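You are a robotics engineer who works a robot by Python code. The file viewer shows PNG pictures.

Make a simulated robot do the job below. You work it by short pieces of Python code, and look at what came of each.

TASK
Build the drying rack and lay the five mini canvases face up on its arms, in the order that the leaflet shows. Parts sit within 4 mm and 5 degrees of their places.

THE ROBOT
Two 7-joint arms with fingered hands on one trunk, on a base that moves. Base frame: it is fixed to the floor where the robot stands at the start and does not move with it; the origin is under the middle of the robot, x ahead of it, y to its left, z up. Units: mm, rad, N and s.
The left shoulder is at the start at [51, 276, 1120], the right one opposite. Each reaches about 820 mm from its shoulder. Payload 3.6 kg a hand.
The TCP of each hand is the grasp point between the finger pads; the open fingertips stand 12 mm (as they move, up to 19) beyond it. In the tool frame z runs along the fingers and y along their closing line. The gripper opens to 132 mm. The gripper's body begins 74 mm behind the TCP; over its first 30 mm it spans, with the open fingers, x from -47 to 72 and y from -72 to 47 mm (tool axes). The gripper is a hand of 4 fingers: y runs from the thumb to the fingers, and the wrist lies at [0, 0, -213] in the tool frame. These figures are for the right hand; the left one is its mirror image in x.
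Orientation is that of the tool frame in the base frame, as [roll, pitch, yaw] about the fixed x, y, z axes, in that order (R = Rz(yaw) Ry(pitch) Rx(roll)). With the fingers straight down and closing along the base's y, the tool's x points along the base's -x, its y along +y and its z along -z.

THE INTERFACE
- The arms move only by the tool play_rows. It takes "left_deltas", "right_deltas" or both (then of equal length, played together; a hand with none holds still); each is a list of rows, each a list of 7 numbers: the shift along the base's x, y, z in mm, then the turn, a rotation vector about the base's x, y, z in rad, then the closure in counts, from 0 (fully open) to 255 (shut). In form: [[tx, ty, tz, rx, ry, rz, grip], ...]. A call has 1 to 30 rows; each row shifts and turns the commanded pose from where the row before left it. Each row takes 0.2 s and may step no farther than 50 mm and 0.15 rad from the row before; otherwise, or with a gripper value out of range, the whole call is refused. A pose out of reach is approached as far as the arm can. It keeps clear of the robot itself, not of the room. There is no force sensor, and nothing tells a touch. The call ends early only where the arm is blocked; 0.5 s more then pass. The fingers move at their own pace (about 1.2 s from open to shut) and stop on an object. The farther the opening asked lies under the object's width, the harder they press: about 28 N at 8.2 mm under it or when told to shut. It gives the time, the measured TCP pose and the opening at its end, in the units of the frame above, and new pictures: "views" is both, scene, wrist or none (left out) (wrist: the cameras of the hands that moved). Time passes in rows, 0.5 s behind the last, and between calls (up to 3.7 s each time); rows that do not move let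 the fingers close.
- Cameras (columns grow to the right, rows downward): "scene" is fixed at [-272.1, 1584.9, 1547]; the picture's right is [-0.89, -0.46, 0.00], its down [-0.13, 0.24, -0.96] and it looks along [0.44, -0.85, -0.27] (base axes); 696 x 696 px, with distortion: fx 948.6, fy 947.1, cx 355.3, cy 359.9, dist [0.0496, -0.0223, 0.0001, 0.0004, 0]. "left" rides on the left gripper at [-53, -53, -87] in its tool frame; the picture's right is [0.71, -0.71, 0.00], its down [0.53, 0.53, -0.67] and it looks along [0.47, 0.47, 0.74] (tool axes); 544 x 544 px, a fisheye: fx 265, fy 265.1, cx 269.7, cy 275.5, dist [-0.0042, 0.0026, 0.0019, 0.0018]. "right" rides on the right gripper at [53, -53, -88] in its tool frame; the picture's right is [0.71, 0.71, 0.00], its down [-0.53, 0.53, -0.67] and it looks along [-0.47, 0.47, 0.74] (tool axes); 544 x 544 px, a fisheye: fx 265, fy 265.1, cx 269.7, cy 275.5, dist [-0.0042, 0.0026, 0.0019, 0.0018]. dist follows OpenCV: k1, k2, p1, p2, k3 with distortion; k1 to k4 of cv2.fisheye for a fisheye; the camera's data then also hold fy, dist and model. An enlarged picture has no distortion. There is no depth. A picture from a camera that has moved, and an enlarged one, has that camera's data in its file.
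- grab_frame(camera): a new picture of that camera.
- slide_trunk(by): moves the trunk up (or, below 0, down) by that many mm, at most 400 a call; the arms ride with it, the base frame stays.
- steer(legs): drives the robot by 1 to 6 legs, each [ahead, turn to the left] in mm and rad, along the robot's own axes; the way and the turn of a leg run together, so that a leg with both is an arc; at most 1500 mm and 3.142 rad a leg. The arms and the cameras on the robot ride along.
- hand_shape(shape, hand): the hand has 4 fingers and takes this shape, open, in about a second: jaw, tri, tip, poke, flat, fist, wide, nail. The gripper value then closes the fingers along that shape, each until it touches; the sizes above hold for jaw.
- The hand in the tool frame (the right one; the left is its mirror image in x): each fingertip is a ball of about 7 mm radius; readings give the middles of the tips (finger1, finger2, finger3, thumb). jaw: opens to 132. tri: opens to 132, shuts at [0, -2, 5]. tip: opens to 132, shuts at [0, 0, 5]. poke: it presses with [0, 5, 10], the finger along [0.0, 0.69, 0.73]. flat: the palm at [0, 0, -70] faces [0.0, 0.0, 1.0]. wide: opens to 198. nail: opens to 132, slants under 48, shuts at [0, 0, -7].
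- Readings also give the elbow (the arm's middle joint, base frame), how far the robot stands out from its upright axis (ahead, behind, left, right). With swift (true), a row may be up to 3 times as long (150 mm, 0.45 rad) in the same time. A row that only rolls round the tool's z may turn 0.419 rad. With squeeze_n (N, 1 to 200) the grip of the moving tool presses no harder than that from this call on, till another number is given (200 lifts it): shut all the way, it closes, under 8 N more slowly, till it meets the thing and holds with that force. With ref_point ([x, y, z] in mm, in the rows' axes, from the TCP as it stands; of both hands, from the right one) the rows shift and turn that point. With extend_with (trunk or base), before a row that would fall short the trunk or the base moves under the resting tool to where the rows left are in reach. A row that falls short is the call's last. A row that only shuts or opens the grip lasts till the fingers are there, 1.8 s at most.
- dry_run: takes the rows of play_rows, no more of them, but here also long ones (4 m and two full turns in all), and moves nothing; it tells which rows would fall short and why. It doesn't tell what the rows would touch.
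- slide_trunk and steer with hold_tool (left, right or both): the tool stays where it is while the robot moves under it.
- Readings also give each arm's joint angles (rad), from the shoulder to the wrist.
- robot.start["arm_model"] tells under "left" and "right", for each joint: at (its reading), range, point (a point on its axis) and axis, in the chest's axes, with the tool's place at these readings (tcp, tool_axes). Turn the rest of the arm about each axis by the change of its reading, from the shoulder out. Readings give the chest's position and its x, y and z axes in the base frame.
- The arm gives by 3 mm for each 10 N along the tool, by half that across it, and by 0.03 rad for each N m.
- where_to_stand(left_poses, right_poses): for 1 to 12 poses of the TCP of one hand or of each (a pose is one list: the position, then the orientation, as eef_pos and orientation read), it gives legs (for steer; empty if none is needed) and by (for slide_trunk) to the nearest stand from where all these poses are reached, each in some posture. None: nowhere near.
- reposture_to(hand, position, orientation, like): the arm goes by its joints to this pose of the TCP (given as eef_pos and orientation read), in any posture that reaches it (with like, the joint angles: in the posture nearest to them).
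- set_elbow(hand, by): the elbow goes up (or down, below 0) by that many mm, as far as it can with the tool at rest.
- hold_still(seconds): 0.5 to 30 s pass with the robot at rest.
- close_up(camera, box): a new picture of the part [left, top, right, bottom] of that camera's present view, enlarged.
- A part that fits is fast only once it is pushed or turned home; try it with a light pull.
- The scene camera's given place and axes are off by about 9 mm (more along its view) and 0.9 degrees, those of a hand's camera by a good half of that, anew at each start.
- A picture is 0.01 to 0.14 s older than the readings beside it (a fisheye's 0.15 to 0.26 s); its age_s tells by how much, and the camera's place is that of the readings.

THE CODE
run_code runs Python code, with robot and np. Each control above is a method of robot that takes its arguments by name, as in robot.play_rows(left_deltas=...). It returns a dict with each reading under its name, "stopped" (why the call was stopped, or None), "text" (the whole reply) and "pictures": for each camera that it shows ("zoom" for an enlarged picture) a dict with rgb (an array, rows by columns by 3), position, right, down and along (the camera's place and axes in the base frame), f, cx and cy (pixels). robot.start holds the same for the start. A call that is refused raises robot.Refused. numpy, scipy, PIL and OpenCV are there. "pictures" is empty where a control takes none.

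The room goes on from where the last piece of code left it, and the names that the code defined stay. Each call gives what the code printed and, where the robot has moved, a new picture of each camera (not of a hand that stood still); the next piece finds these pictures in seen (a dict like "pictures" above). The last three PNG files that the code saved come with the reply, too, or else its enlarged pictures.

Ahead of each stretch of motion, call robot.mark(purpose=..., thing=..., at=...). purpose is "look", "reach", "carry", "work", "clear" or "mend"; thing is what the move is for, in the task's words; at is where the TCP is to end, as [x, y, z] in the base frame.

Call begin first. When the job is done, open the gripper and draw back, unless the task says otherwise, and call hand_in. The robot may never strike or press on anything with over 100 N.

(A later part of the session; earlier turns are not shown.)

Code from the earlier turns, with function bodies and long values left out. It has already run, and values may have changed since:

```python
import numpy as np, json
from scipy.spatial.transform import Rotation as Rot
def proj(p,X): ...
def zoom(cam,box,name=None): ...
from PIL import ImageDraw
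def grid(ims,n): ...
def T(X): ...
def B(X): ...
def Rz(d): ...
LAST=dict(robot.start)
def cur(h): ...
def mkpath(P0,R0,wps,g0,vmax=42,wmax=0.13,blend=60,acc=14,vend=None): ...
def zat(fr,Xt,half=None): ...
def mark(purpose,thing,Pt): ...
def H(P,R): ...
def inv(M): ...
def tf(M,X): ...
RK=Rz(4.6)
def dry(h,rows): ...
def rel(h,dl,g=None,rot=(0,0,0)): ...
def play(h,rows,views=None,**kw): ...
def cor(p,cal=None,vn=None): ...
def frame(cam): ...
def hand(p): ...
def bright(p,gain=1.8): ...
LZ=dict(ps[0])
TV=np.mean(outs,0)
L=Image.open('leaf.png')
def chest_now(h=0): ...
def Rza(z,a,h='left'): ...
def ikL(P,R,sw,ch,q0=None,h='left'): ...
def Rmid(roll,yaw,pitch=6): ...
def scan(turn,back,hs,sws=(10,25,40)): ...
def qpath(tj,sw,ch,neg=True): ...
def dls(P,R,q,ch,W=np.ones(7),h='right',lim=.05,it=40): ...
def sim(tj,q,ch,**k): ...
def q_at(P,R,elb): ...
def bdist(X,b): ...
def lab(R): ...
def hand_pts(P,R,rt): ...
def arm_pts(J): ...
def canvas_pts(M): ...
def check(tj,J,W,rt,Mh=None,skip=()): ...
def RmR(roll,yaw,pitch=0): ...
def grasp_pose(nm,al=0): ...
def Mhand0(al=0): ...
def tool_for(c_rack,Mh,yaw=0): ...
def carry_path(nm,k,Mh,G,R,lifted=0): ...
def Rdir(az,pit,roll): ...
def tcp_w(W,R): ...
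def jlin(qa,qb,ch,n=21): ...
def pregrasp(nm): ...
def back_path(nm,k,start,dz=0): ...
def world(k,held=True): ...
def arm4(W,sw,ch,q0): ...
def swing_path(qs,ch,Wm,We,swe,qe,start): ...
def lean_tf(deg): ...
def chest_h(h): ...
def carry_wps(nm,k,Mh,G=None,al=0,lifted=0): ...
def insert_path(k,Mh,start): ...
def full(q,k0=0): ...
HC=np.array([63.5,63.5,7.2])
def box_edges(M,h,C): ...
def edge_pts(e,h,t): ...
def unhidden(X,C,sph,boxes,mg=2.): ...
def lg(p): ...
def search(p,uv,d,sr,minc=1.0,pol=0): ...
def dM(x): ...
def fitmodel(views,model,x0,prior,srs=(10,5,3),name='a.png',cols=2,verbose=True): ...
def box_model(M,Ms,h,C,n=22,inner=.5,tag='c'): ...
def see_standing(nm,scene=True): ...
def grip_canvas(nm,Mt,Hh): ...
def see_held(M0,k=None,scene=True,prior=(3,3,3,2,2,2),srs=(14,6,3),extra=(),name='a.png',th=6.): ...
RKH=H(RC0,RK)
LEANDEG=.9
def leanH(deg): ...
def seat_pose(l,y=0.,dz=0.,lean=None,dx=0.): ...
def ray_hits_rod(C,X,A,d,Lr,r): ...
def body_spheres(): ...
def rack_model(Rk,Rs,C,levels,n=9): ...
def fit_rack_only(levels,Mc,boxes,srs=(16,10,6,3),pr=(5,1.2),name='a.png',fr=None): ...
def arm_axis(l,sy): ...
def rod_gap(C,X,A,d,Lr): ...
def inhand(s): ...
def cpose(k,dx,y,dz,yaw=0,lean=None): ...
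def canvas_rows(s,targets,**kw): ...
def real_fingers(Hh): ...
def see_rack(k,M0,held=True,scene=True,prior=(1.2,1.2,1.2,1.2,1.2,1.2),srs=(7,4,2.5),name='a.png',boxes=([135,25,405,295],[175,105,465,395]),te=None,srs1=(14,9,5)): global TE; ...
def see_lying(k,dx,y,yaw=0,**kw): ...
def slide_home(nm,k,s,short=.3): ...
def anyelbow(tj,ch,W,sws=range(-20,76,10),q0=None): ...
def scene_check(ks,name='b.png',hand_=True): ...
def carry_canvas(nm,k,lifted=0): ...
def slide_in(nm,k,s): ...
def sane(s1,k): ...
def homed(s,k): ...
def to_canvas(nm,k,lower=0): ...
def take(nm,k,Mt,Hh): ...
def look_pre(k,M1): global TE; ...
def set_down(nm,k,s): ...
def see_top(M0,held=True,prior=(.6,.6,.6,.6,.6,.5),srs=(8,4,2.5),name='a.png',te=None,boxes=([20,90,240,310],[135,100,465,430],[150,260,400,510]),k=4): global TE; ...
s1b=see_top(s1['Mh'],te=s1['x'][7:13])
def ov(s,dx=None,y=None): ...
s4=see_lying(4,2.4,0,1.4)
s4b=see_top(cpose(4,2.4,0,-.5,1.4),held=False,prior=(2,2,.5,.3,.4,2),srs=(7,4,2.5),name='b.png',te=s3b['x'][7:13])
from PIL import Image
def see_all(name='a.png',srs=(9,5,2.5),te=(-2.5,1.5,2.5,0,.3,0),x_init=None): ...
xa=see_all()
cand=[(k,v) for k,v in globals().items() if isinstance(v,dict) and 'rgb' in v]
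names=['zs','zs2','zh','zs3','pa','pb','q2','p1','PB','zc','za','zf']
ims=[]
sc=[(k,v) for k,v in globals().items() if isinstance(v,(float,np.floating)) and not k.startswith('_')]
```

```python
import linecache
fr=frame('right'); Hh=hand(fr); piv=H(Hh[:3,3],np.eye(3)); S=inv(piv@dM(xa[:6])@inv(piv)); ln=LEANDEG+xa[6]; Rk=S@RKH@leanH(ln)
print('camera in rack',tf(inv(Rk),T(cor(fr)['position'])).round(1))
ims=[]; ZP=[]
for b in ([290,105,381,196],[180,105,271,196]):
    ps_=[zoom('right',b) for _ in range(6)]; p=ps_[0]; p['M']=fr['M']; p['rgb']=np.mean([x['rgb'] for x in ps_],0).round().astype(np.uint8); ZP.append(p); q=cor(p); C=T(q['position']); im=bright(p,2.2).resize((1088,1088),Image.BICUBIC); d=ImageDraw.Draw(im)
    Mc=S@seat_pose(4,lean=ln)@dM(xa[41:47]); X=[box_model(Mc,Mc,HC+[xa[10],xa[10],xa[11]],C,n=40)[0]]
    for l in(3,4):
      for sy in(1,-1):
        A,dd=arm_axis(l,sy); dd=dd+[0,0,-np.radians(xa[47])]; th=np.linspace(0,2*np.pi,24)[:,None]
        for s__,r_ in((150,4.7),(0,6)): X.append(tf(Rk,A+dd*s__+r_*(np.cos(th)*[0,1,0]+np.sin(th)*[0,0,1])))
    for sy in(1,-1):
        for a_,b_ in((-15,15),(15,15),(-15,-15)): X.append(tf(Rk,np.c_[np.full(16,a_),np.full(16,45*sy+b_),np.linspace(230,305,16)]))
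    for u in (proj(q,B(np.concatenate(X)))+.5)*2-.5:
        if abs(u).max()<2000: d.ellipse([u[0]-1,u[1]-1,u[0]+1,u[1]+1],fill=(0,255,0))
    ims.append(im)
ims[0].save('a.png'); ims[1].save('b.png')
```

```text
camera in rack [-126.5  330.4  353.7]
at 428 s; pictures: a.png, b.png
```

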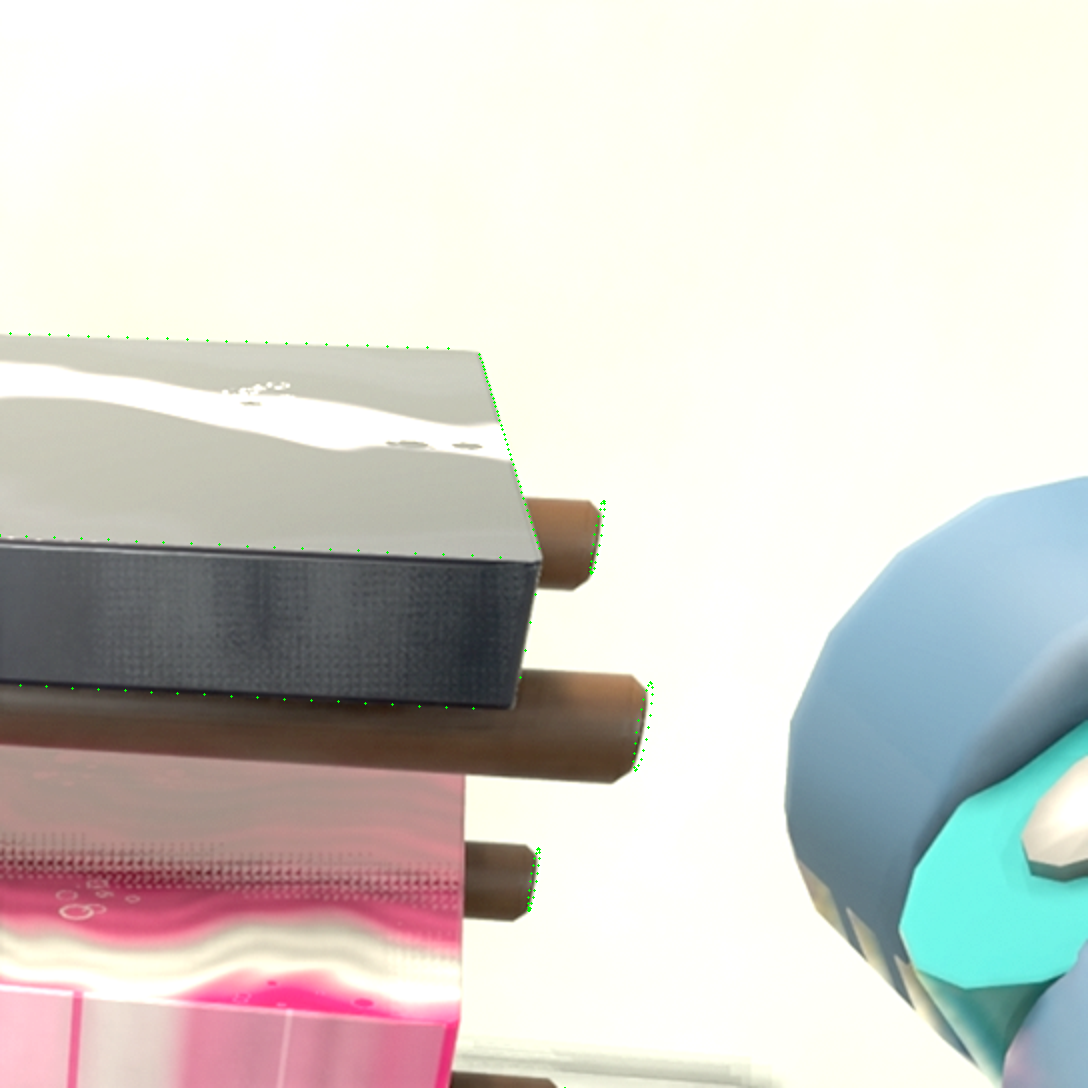

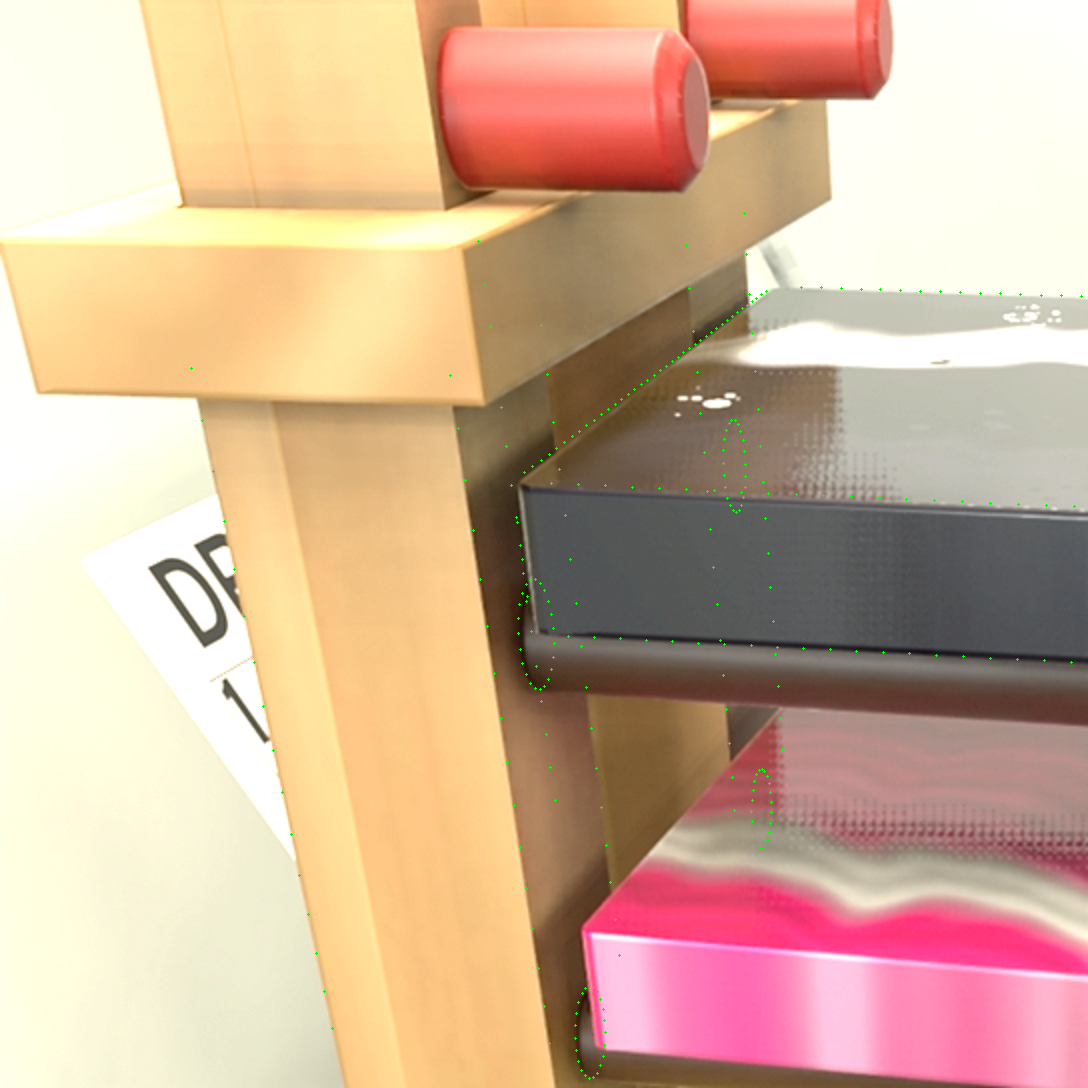

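```python
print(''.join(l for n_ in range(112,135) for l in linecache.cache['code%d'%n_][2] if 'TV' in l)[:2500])
g=TV.mean(2)
def peak(v,c,sg,w=7):
    s=sg*v[c-w:c+w+1]; j=np.argmax(s); a,b,c_=s[j-2],s[j],s[j+2]; return (c-w+j+2*.5*(a-c_)/(a-2*b+c_)+.5)/3
v=g[:,440:540].mean(1); 
print('canvas front',[round(peak(g[:,a:b].mean(1),748,1),2) for a,b in((195,212),(262,325),(410,478),(535,552))])
print('tips',[round(peak(g[:,a:b].mean(1),790,1),2) for a,b in((222,236),(490,504))])
print('tenon',[[round(peak(g[:,a:b].mean(1),c,-1),2) for c in(251,343)] for a,b in((228,250),(497,520))])
print('cap',[round(peak(g[:,a:b].mean(1),c,-1),2) for a,b,c in((290,460,221),(158,176,371),(575,590,371))],'block top',round(peak(g[:,290:460].mean(1),209,1),2))
print('canvas sides',[round(peak(g[440:730].mean(0),c,1),2) for c in(181,564)],'tenon sides',[round(peak(g[265:330].mean(0),c,-1),2) for c in(211,265,480,534)])
import matplotlib; matplotlib.use('Agg')
```

```text
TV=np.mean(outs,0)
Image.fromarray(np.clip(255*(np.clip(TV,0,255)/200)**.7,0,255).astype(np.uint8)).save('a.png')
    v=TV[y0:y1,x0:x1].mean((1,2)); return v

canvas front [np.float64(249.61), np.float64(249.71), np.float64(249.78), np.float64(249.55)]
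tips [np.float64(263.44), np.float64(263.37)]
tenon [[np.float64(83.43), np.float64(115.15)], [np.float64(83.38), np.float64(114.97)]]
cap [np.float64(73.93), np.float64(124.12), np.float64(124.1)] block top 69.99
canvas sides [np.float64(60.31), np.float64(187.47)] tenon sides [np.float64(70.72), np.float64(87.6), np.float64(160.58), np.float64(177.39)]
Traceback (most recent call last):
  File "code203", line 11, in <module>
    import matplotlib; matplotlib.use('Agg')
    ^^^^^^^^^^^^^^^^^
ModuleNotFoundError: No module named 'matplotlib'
at 428 s; pictures: none, as the robot has not moved
```

```python
Mh=s1b['Mh']; th=inv(Mh); print('TCP in canvas when held',th[:3,3].round(2), np.array(LAST['right_fingertips']).round(1).tolist())
def edge_pose(Mc,ty,up=.7):
    G=th.copy(); G[:3,3]=[0,ty,th[2,3]+up]; return Mc@G
Mc=seat_pose(4,lean=ln)@dM(xa[41:47]); Ht=piv@dM(xa[:6])@inv(piv)@Hh
G=edge_pose(Mc,76); G1=edge_pose(Mc,105)
# the tool error read near the rack differs a little from the one read here
dte=s4['x'][7:10]*.5+s4b['x'][7:10]*.5-xa[:3]; print(dte.round(1))
rows,tj=mkpath(Ht[:3,3],Ht[:3,:3],[(G1[:3,3]-dte*.5,G1[:3,:3],180),(G[:3,3]-dte*.5,G[:3,:3],180)],0,vmax=35,blend=20,acc=11,vend=6)
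for i,r_ in enumerate(rows): r_[6]=min(180,45*(i+1))
for r_,(P,R) in zip(rows,tj): print(np.round(r_,2),tf(inv(Mc),P).round(1),check([(P,R)],None,world(5,False),7+66*(255-r_[6])/255))
print(anyelbow(tj,chest_now(),world(5,False))); print(dry('right',rows))
```

```text
TCP in canvas when held [12.88 58.23  1.97] [[70.9, 0.0, 6.4], [0.5, 70.7, 5.6], [-70.8, -0.7, 6.3], [-0.8, -72.6, 6.2]]
[1.5 0.9 1.8]
[ 0.2  -6.89  0.06  0.    0.   -0.01 45.  ] [-21.1 252.1   1. ] {'hand': (166.9, 'in_pink', 0)}
[  0.49 -16.74   0.15   0.     0.    -0.01  90.  ] [-18.8 235.5   1.1] {'hand': (152.3, 'in_pink', 0)}
[  0.78 -26.58   0.24   0.     0.    -0.02 135.  ] [-15.2 209.2   1.2] {'hand': (128.6, 'in_pink', 0)}
[  0.92 -31.32   0.29   0.     0.    -0.02 180.  ] [-10.9 178.1   1.4] {'hand': (99.4, 'in_black', 0)}
[  0.9  -30.61   0.28   0.     0.    -0.02 180.  ] [ -6.7 147.8   1.6] {'hand': (69.8, 'in_black', 0)}
[  0.74 -25.24   0.23   0.     0.    -0.02 180.  ] [ -3.3 122.8   1.7] {'hand': (45.6, 'in_black', 0)}
[ -0.02 -19.84   0.14   0.     0.    -0.01 180.  ] [ -1.2 103.    1.8] {'hand': (26.8, 'in_black', 0)}
[ -1.16 -14.44   0.02   0.     0.    -0.   180.  ] [-0.8 88.5  1.8] {'hand': (13.4, 'in_black', 0)}
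[ -0.97  -9.08  -0.01   0.     0.     0.   180.  ] [-0.8 79.4  1.8] {'hand': (6.0, 'in_black', 0)}
[ -0.4   -3.74  -0.     0.     0.     0.   180.  ] [-0.8 75.7  1.8] {'hand': (3.6, 'in_black', 0)}
(158, 'in_black', 9, 60)
10 rows; every row is in reach
True
at 428 s; pictures: scene
```

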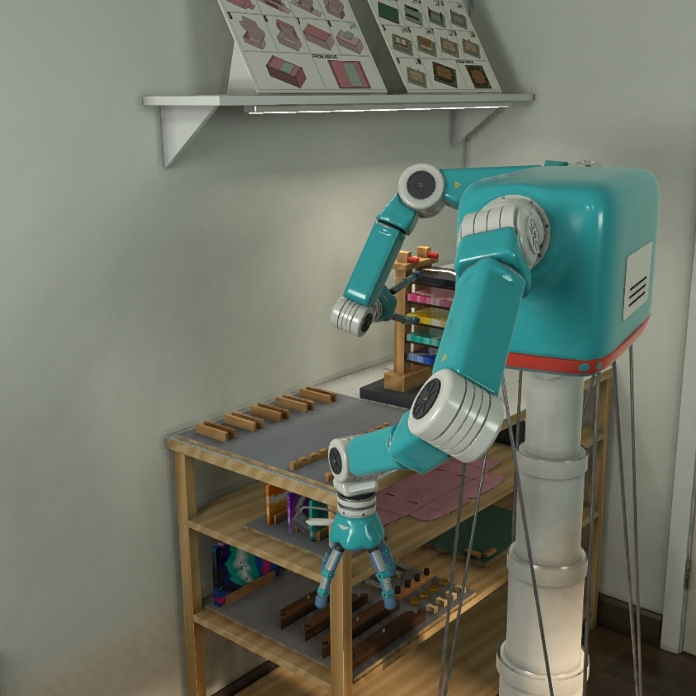

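```python
mark('mend','black canvas, 3 mm too near the posts',edge_pose(Mc,68.5)[:3,3])
r=play('right',rows+[rel('right',[0,0,0],g=180)]*2,views='none')
print(np.array(LAST['right_fingertips']).round(1).tolist(),LAST['right_joint angles'])
TE=s4['x'][7:13]*.8
s5=see_lying(4,2.7,-.6,1.9)
s5b=see_top(cpose(4,2.7,-.6,-.5,1.9),held=False,prior=(.6,.8,.4,.3,.4,.5),srs=(9,4,2.5),name='b.png',te=s4b['x'][7:13])
for s_ in(s5,s5b):
    E=inv(edge_pose(s_['Mc'],68.5))@s_['Ht']; print(tf(inv(s_['Mc']),s_['Ht'][:3,3]).round(2),'turn',np.degrees(RK.T@Rot.from_matrix(edge_pose(s_['Mc'],68.5)[:3,:3]@s_['Ht'][:3,:3].T).as_rotvec()).round(2))
```

```text
t 430.8 P [ 696.5 -305.1 1135.3] w 39.0 elb [ 577. -184. 1394.] 
[[26.3, -0.7, 4.5], [-0.3, 26.0, 5.0], [-25.5, 0.0, 4.5], [-0.2, -25.9, 4.9]] [1.679, 0.459, -2.571, 1.457, 1.499, -1.861, -1.037]
  fit ['75/90 0.17', '83/90 0.18', '33/42 0.27']
  canvas vs seat [ 2.41  0.27  0.06 -0.16 -0.45  2.37] thick 14.5 lean 0.92 tool err [-0.44  1.05  2.26 -0.12  0.3  -0.24] sd [0.79 1.09 0.31 0.15 0.23 0.41]
  TCP vs canvas [ 0.06 75.32  1.39]
  fit ['170/422 0.33', '287/422 0.39', '162/422 0.43', '113/270 0.49']
  canvas vs seat [ 2.57 -1.17 -0.73 -0.09 -0.46  1.9 ] thick 14.5 lean 0.92 tool err [-0.67 -0.07  1.86  0.04  0.17 -0.13] sd [0.34 0.32 0.16 0.1  0.15 0.22] [0.42 0.21 0.19 0.08 0.14 0.15]
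  scene shift [0.57 0.38 0.24] cap [ 0.44 -0.6   0.08 -0.01  0.33] low [-0.  -0.7 -0.4 -0.   0.6 -0.2  0.7  0.4 -0.1  0.1  0.  -0.2]
[ 0.06 75.32  1.39] turn [-0.02  0.05  0.82]
[-1.02 75.68  1.71] turn [-0.1   0.18  0.25]
at 431 s; pictures: scene, right, a.png, b.png
```

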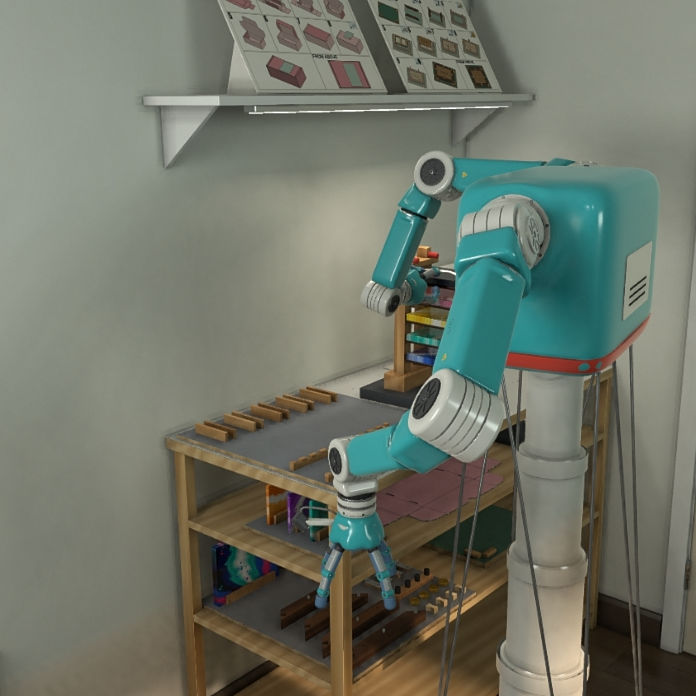

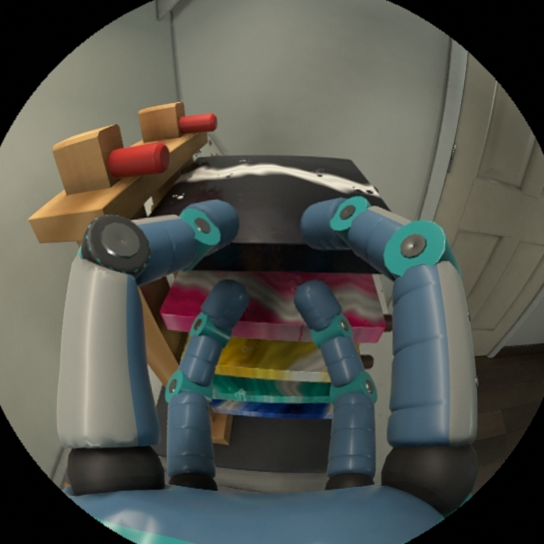

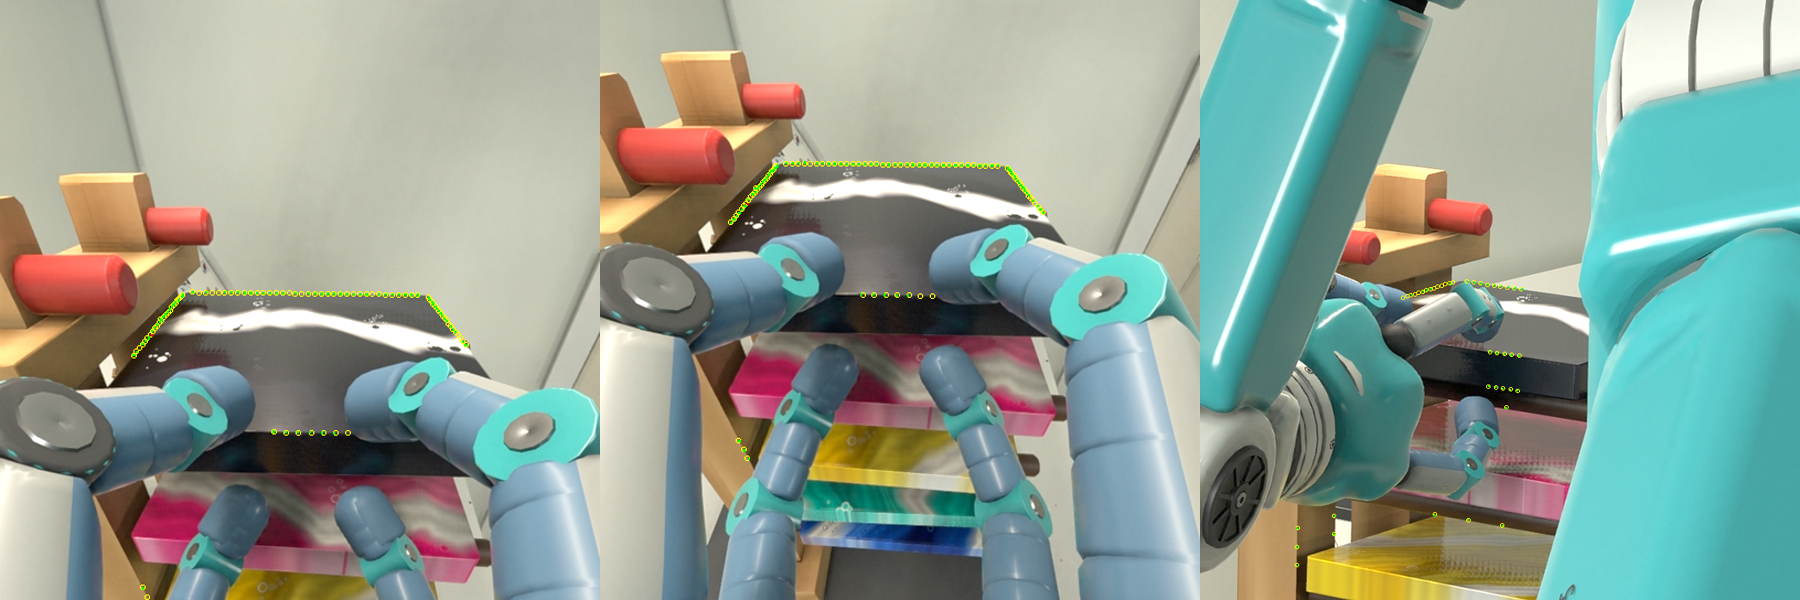

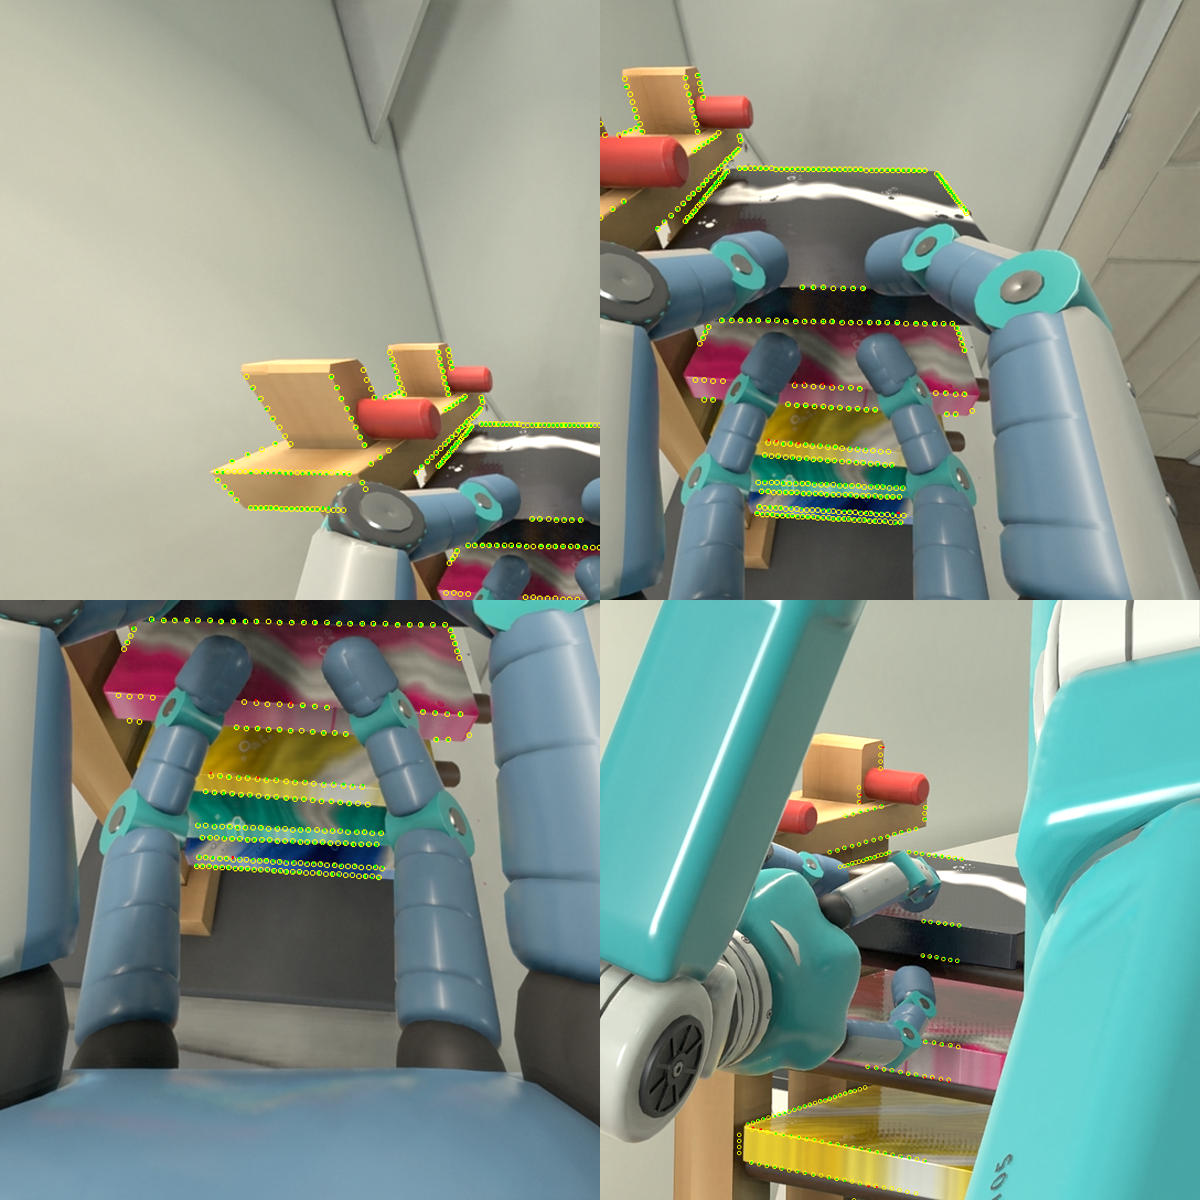

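```python
fr=frame('right'); Hh=hand(fr); Ht=s5b['Ht']; tp=np.array(LAST['right_fingertips']); ims=[]
ph=zoom('right',[185,180,365,360]); ph['M']=fr['M']; ps_=zat(frame('scene'),Ht[:3,3]+[0,-5,-2],16)
for p,Hx in((ph,Hh),(ps_,H(s5b['x'][14:17],np.eye(3))@Ht)):
    q=cor(p); C=T(q['position']); im=bright(p,1.8); sc=900/im.size[0]; im=im.resize((900,900),Image.BICUBIC); d=ImageDraw.Draw(im)
    for dz,col in((0,(0,255,0)),(3.5,(255,0,255))):
        for t in tp:
            c=tf(Hx,t+[0,0,dz]); v=(c-C)/np.linalg.norm(c-C); u=np.cross(v,[0,0,1.]); u/=np.linalg.norm(u); w=np.cross(v,u); a=np.linspace(0,2*np.pi,40)[:,None]
            for z in (proj(q,B(c+7*(np.cos(a)*u+np.sin(a)*w)))+.5)*sc-.5: d.ellipse([z[0]-1,z[1]-1,z[0]+1,z[1]+1],fill=col)
    ims.append(im)
grid(ims,2).save('a.png')
print([tf(inv(s5b['Mc']),tf(Ht,t)).round(1).tolist() for t in tp])
```

```text
[[-18.9, 71.0, 20.9], [-19.2, 70.2, -16.8], [17.0, 71.4, -16.4], [17.6, 71.3, 19.8]]
at 431 s; pictures: a.png
```

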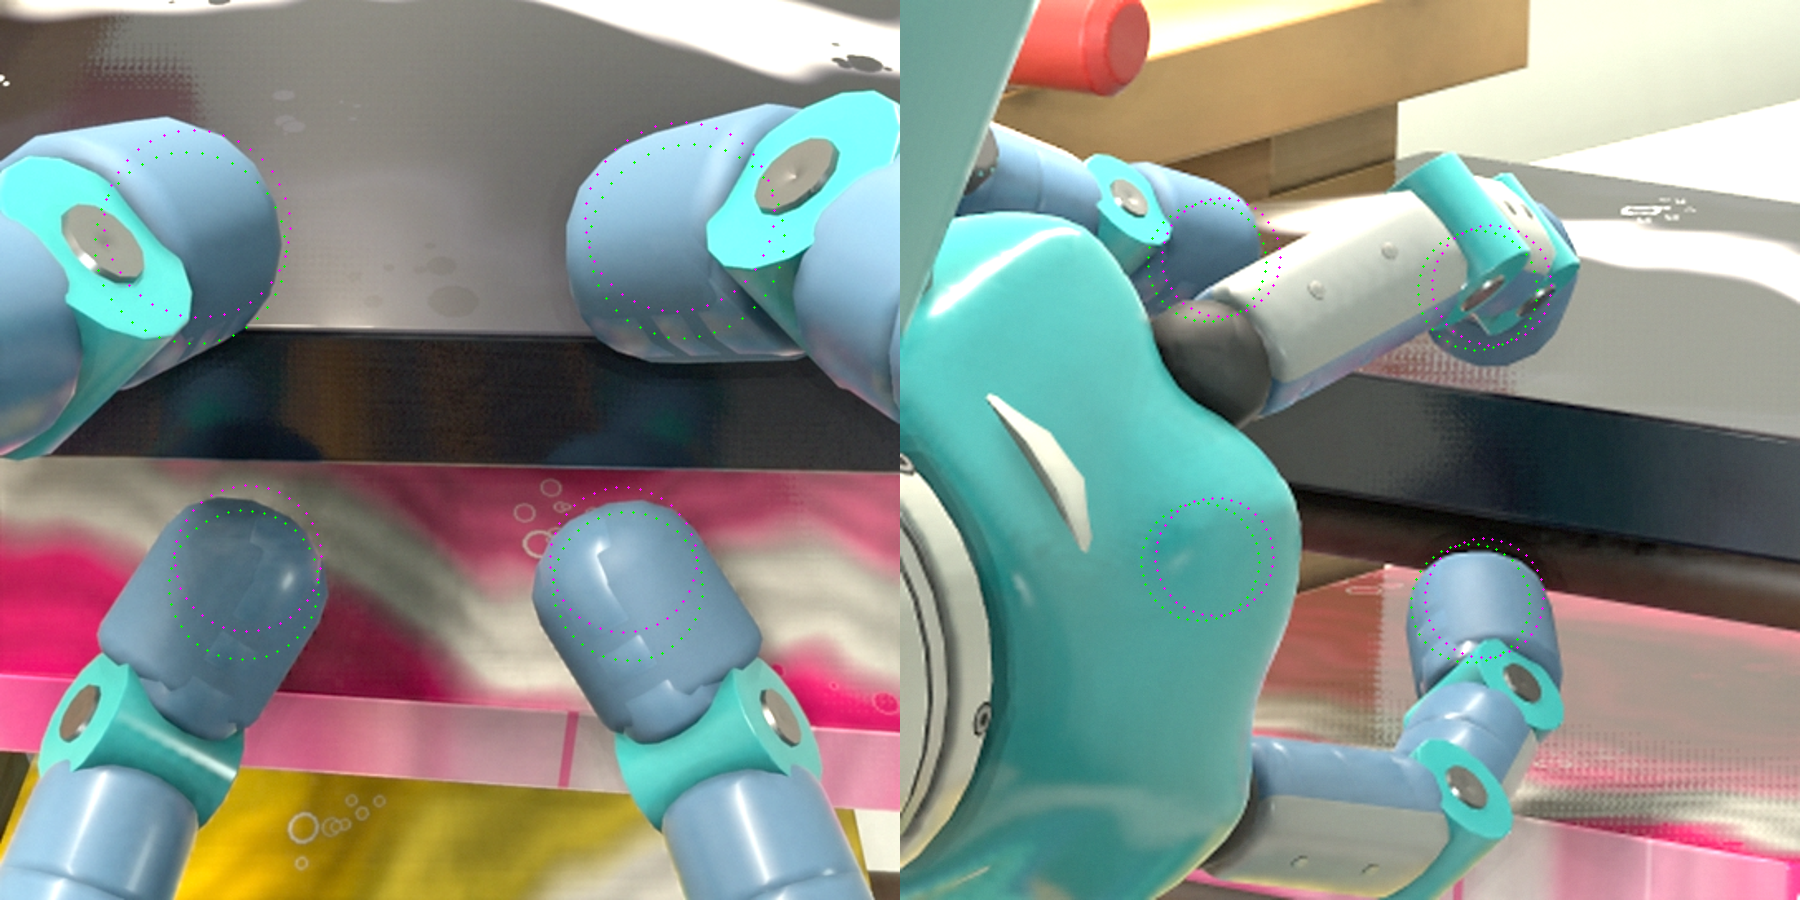

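```python
P0=cur('right')[0]; dv=s5b['Mc'][:3,:3]@[0,-7.8,.9]
rows=[rel('right',dv*f,g=180) for f in(.45,.37,.18)]+[rel('right',[0,0,0],g=180),rel('right',[0,0,0],g=255)]
r=play('right',rows,views='none',squeeze_n=8)
print('went',(RK.T@(cur('right')[0]-P0)).round(2),np.array(LAST['right_fingertips']).round(1).tolist())
s6=see_top(cpose(4,2.6,-.8,-.3,1.9),held=False,prior=(1,1,.8,.8,.8,.8),srs=(9,4,2.5),name='b.png',te=s5b['x'][7:13])
print('TCP vs canvas',tf(inv(s6['Mc']),s6['Ht'][:3,3]).round(2))
```

```text
t 433.1 P [ 697.1 -312.7 1136.3] w 21.0 elb [ 576. -195. 1396.] 
went [-0.05 -7.58  1.  ] [[15.6, -0.1, 3.8], [-0.4, 15.6, 4.8], [-15.4, -0.4, 5.0], [0.0, -15.2, 4.2]]
  fit ['168/394 0.45', '243/394 0.47', '111/394 0.56', '94/252 0.60']
  canvas vs seat [ 2.54 -1.43 -1.38  0.81 -0.47  2.29] thick 13.1 lean 0.91 tool err [-0.35 -0.32  1.72  0.12  0.48 -0.11] sd [0.4  0.34 0.19 0.13 0.19 0.23] [0.47 0.22 0.23 0.09 0.15 0.15]
  scene shift [0.59 0.39 0.13] cap [ 0.19 -0.71 -0.22 -0.2   0.09] low [-0.  -0.5 -0.3 -0.   0.6 -0.2  0.7  0.3 -0.1  0.  -0.2 -0.2]
TCP vs canvas [ 0.29 67.94  2.04]
at 433 s; pictures: scene, right, b.png
```

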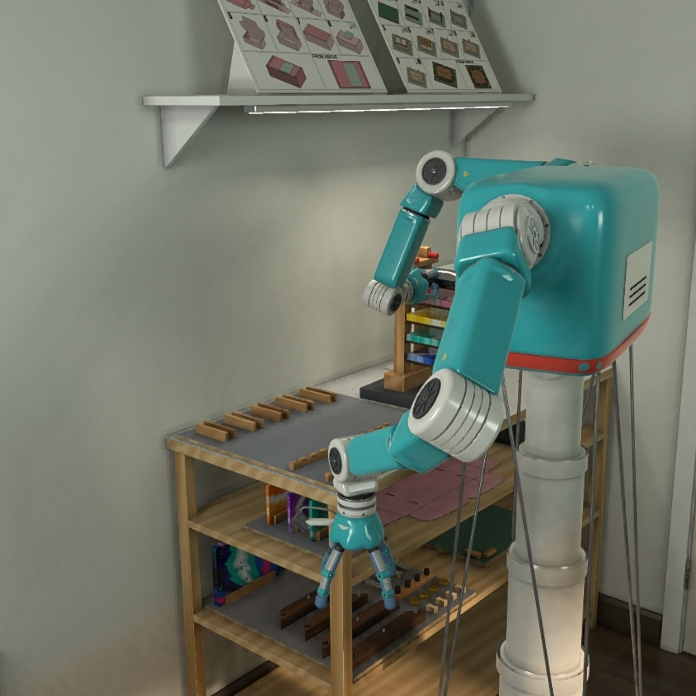

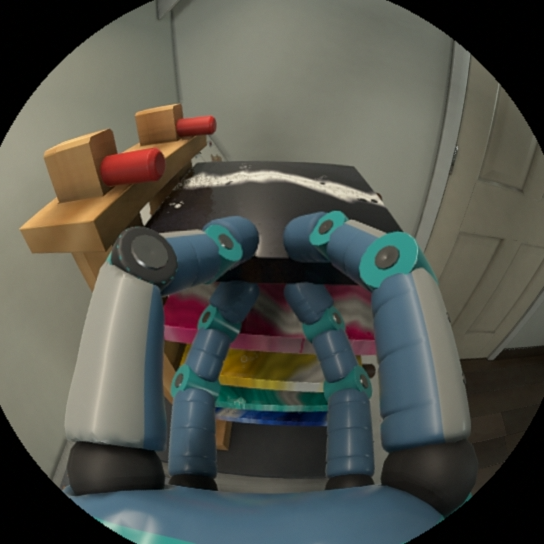

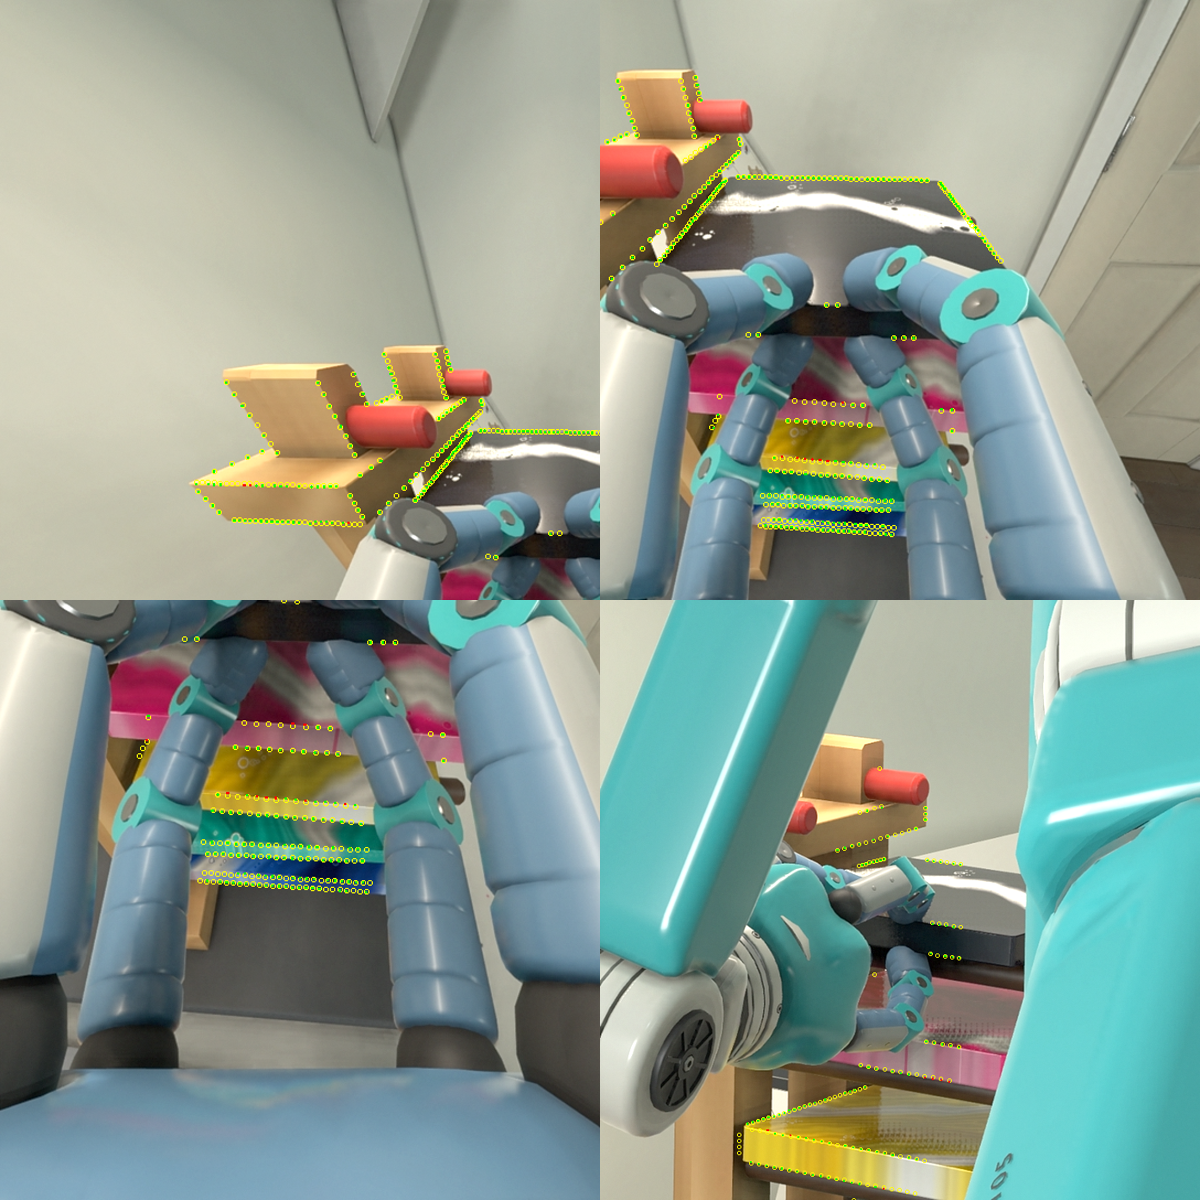

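```python
P0=cur('right')[0]; Mc=s6['Mc']; Mn=H(Mc[:3,3]+RK@[-1.7,.9,0],Rz(-.9)@Mc[:3,:3]); Hn=Mn@inv(Mc)@s6['Ht']
dp=Hn[:3,3]-s6['Ht'][:3,3]; print('TCP shift',(RK.T@dp).round(2))
row=[*map(float,B(dp)/2),0.,0.,float(np.radians(-.9)/2),255]
print(row,rel('right',dp/2,g=255))
r=play('right',[row,row]+[rel('right',[0,0,0],g=255)]*2,views='none')
print('went',(RK.T@(cur('right')[0]-P0)).round(2))
s7=see_top(inv(H(np.zeros(3),np.eye(3)))@Mn,held=False,prior=(1.2,1,.8,.8,.8,1),srs=(9,4,2.5),name='b.png',te=s6['x'][7:13])
print('TCP vs canvas',tf(inv(s7['Mc']),s7['Ht'][:3,3]).round(2))
```

```text
TCP shift [-0.63  0.93  0.  ]
[-0.2489752165766502, 0.5050961083136981, 0.0, 0.0, 0.0, -0.007853981633974483, 255] [-0.2489752165766502, 0.5050961083136981, 0.0, 0.0, 0.0, 0.0, 255]
  t 434.0 P [ 698.  -312.9 1138.1] w 21.0 elb [ 577. -193. 1394.] 
went [ 0.85 -0.28  1.8 ]
  fit ['151/394 0.36', '248/394 0.43', '114/394 0.51', '83/250 0.64']
  canvas vs seat [ 0.46 -0.31 -1.53  1.49 -0.51  0.91] thick 13.7 lean 0.91 tool err [-0.73  0.69  1.52  0.05  0.38  0.16] sd [0.4  0.38 0.19 0.13 0.21 0.24] [0.48 0.21 0.24 0.08 0.16 0.16]
  scene shift [0.42 0.26 0.32] cap [ 0.8  -1.04 -0.16  0.11  0.01] low [-0.  -0.6 -0.3 -0.   0.6 -0.2  0.6  0.3  0.1 -0.  -0.3 -0.1]
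TCP vs canvas [ 0.15 67.94  2.21]
at 434 s; pictures: scene, b.png
```

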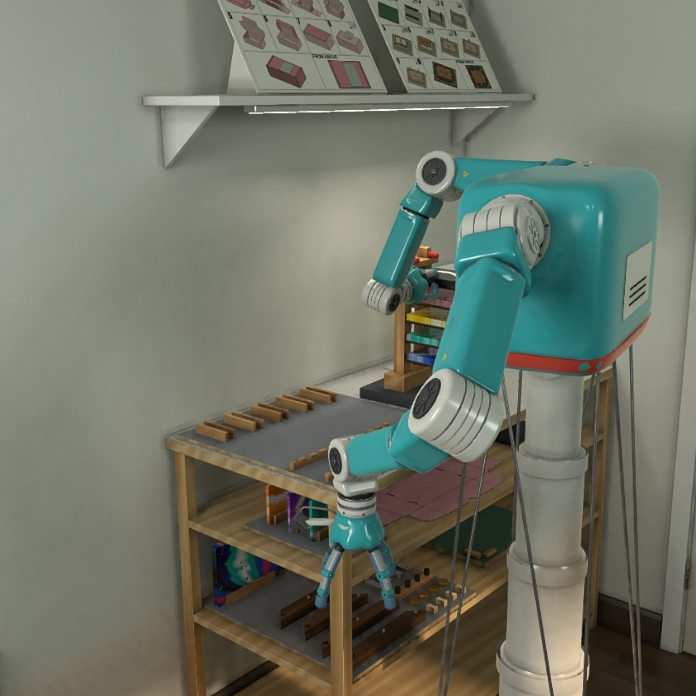

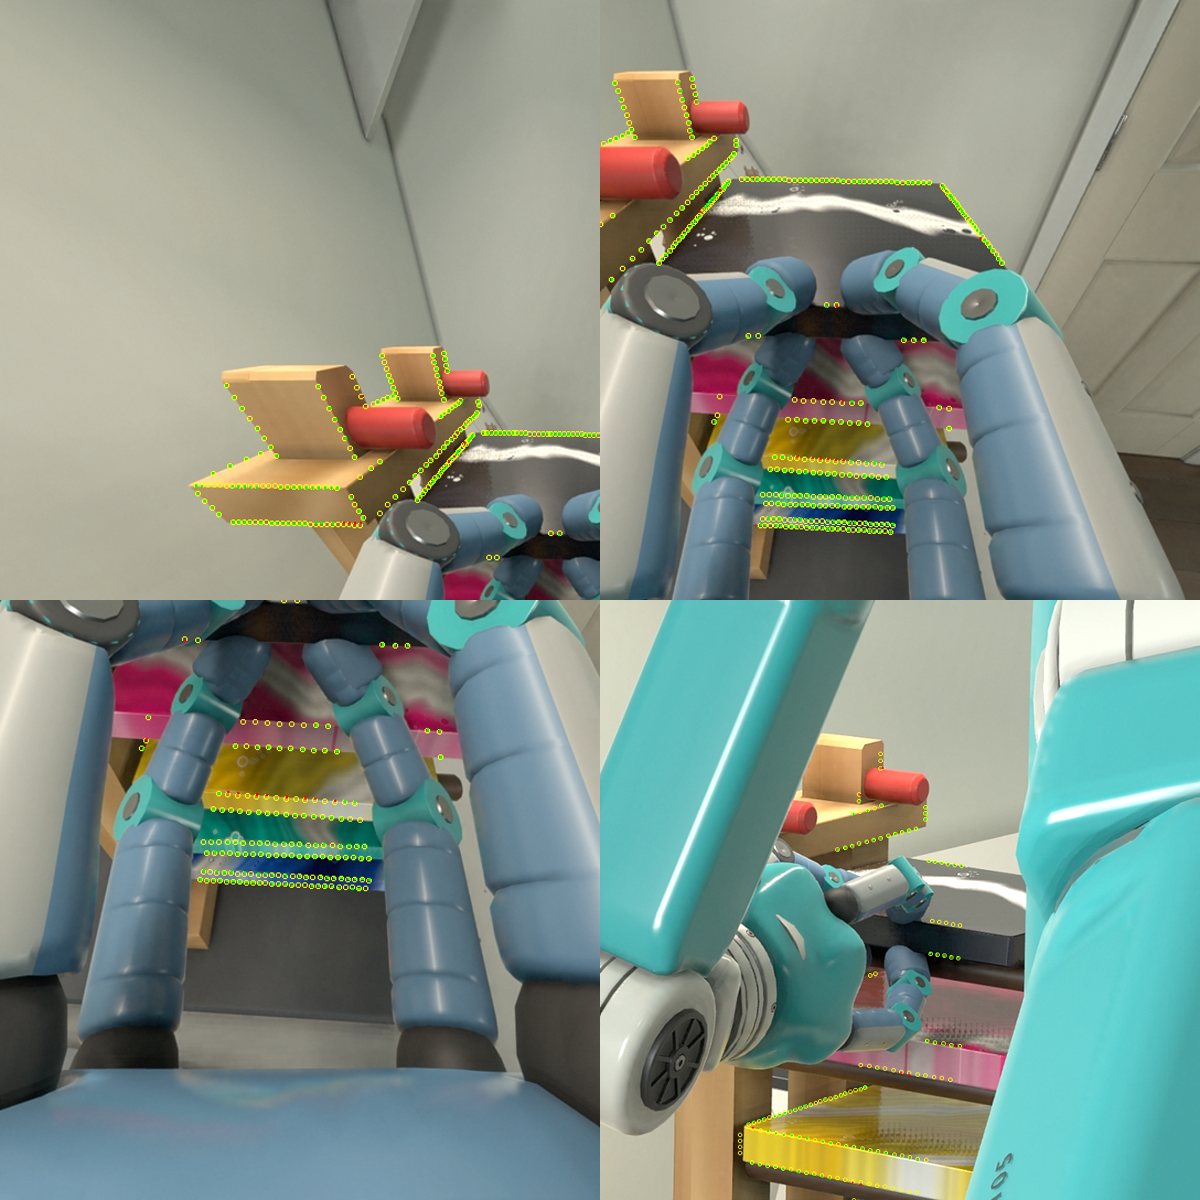

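```python
r=play('right',[rel('right',[0,0,-1.4],g=255),rel('right',[0,0,0],g=172),rel('right',[0,0,0],g=172)],views='none')
s8=see_top(cpose(4,.6,-.2,-.6,.9),held=False,prior=(1.5,1.5,.5,.4,.4,1.2),srs=(9,4,2.5),name='b.png',te=s7['x'][7:13])
print('TCP vs canvas',tf(inv(s8['Mc']),s8['Ht'][:3,3]).round(2))
```

```text
t 435.5 P [ 698.2 -312.1 1138.2] w 44.3 elb [ 577. -194. 1391.] 
  fit ['174/422 0.32', '284/422 0.30', '161/422 0.45', '95/260 0.59']
  canvas vs seat [ 0.62  0.64 -1.14 -0.02 -0.53  0.01] thick 14.6 lean 0.92 tool err [-1.25  0.46  1.02 -0.1   0.25  0.16] sd [0.46 0.36 0.19 0.11 0.19 0.27] [0.44 0.21 0.21 0.08 0.14 0.15]
  scene shift [0.54 0.37 0.28] cap [ 0.43 -0.7   0.13  0.09  0.32] low [-0.  -0.7 -0.4 -0.   0.5 -0.2  0.7  0.3 -0.   0.1 -0.1 -0.3]
TCP vs canvas [-0.76 67.68  1.99]
at 436 s; pictures: scene, right, b.png
```

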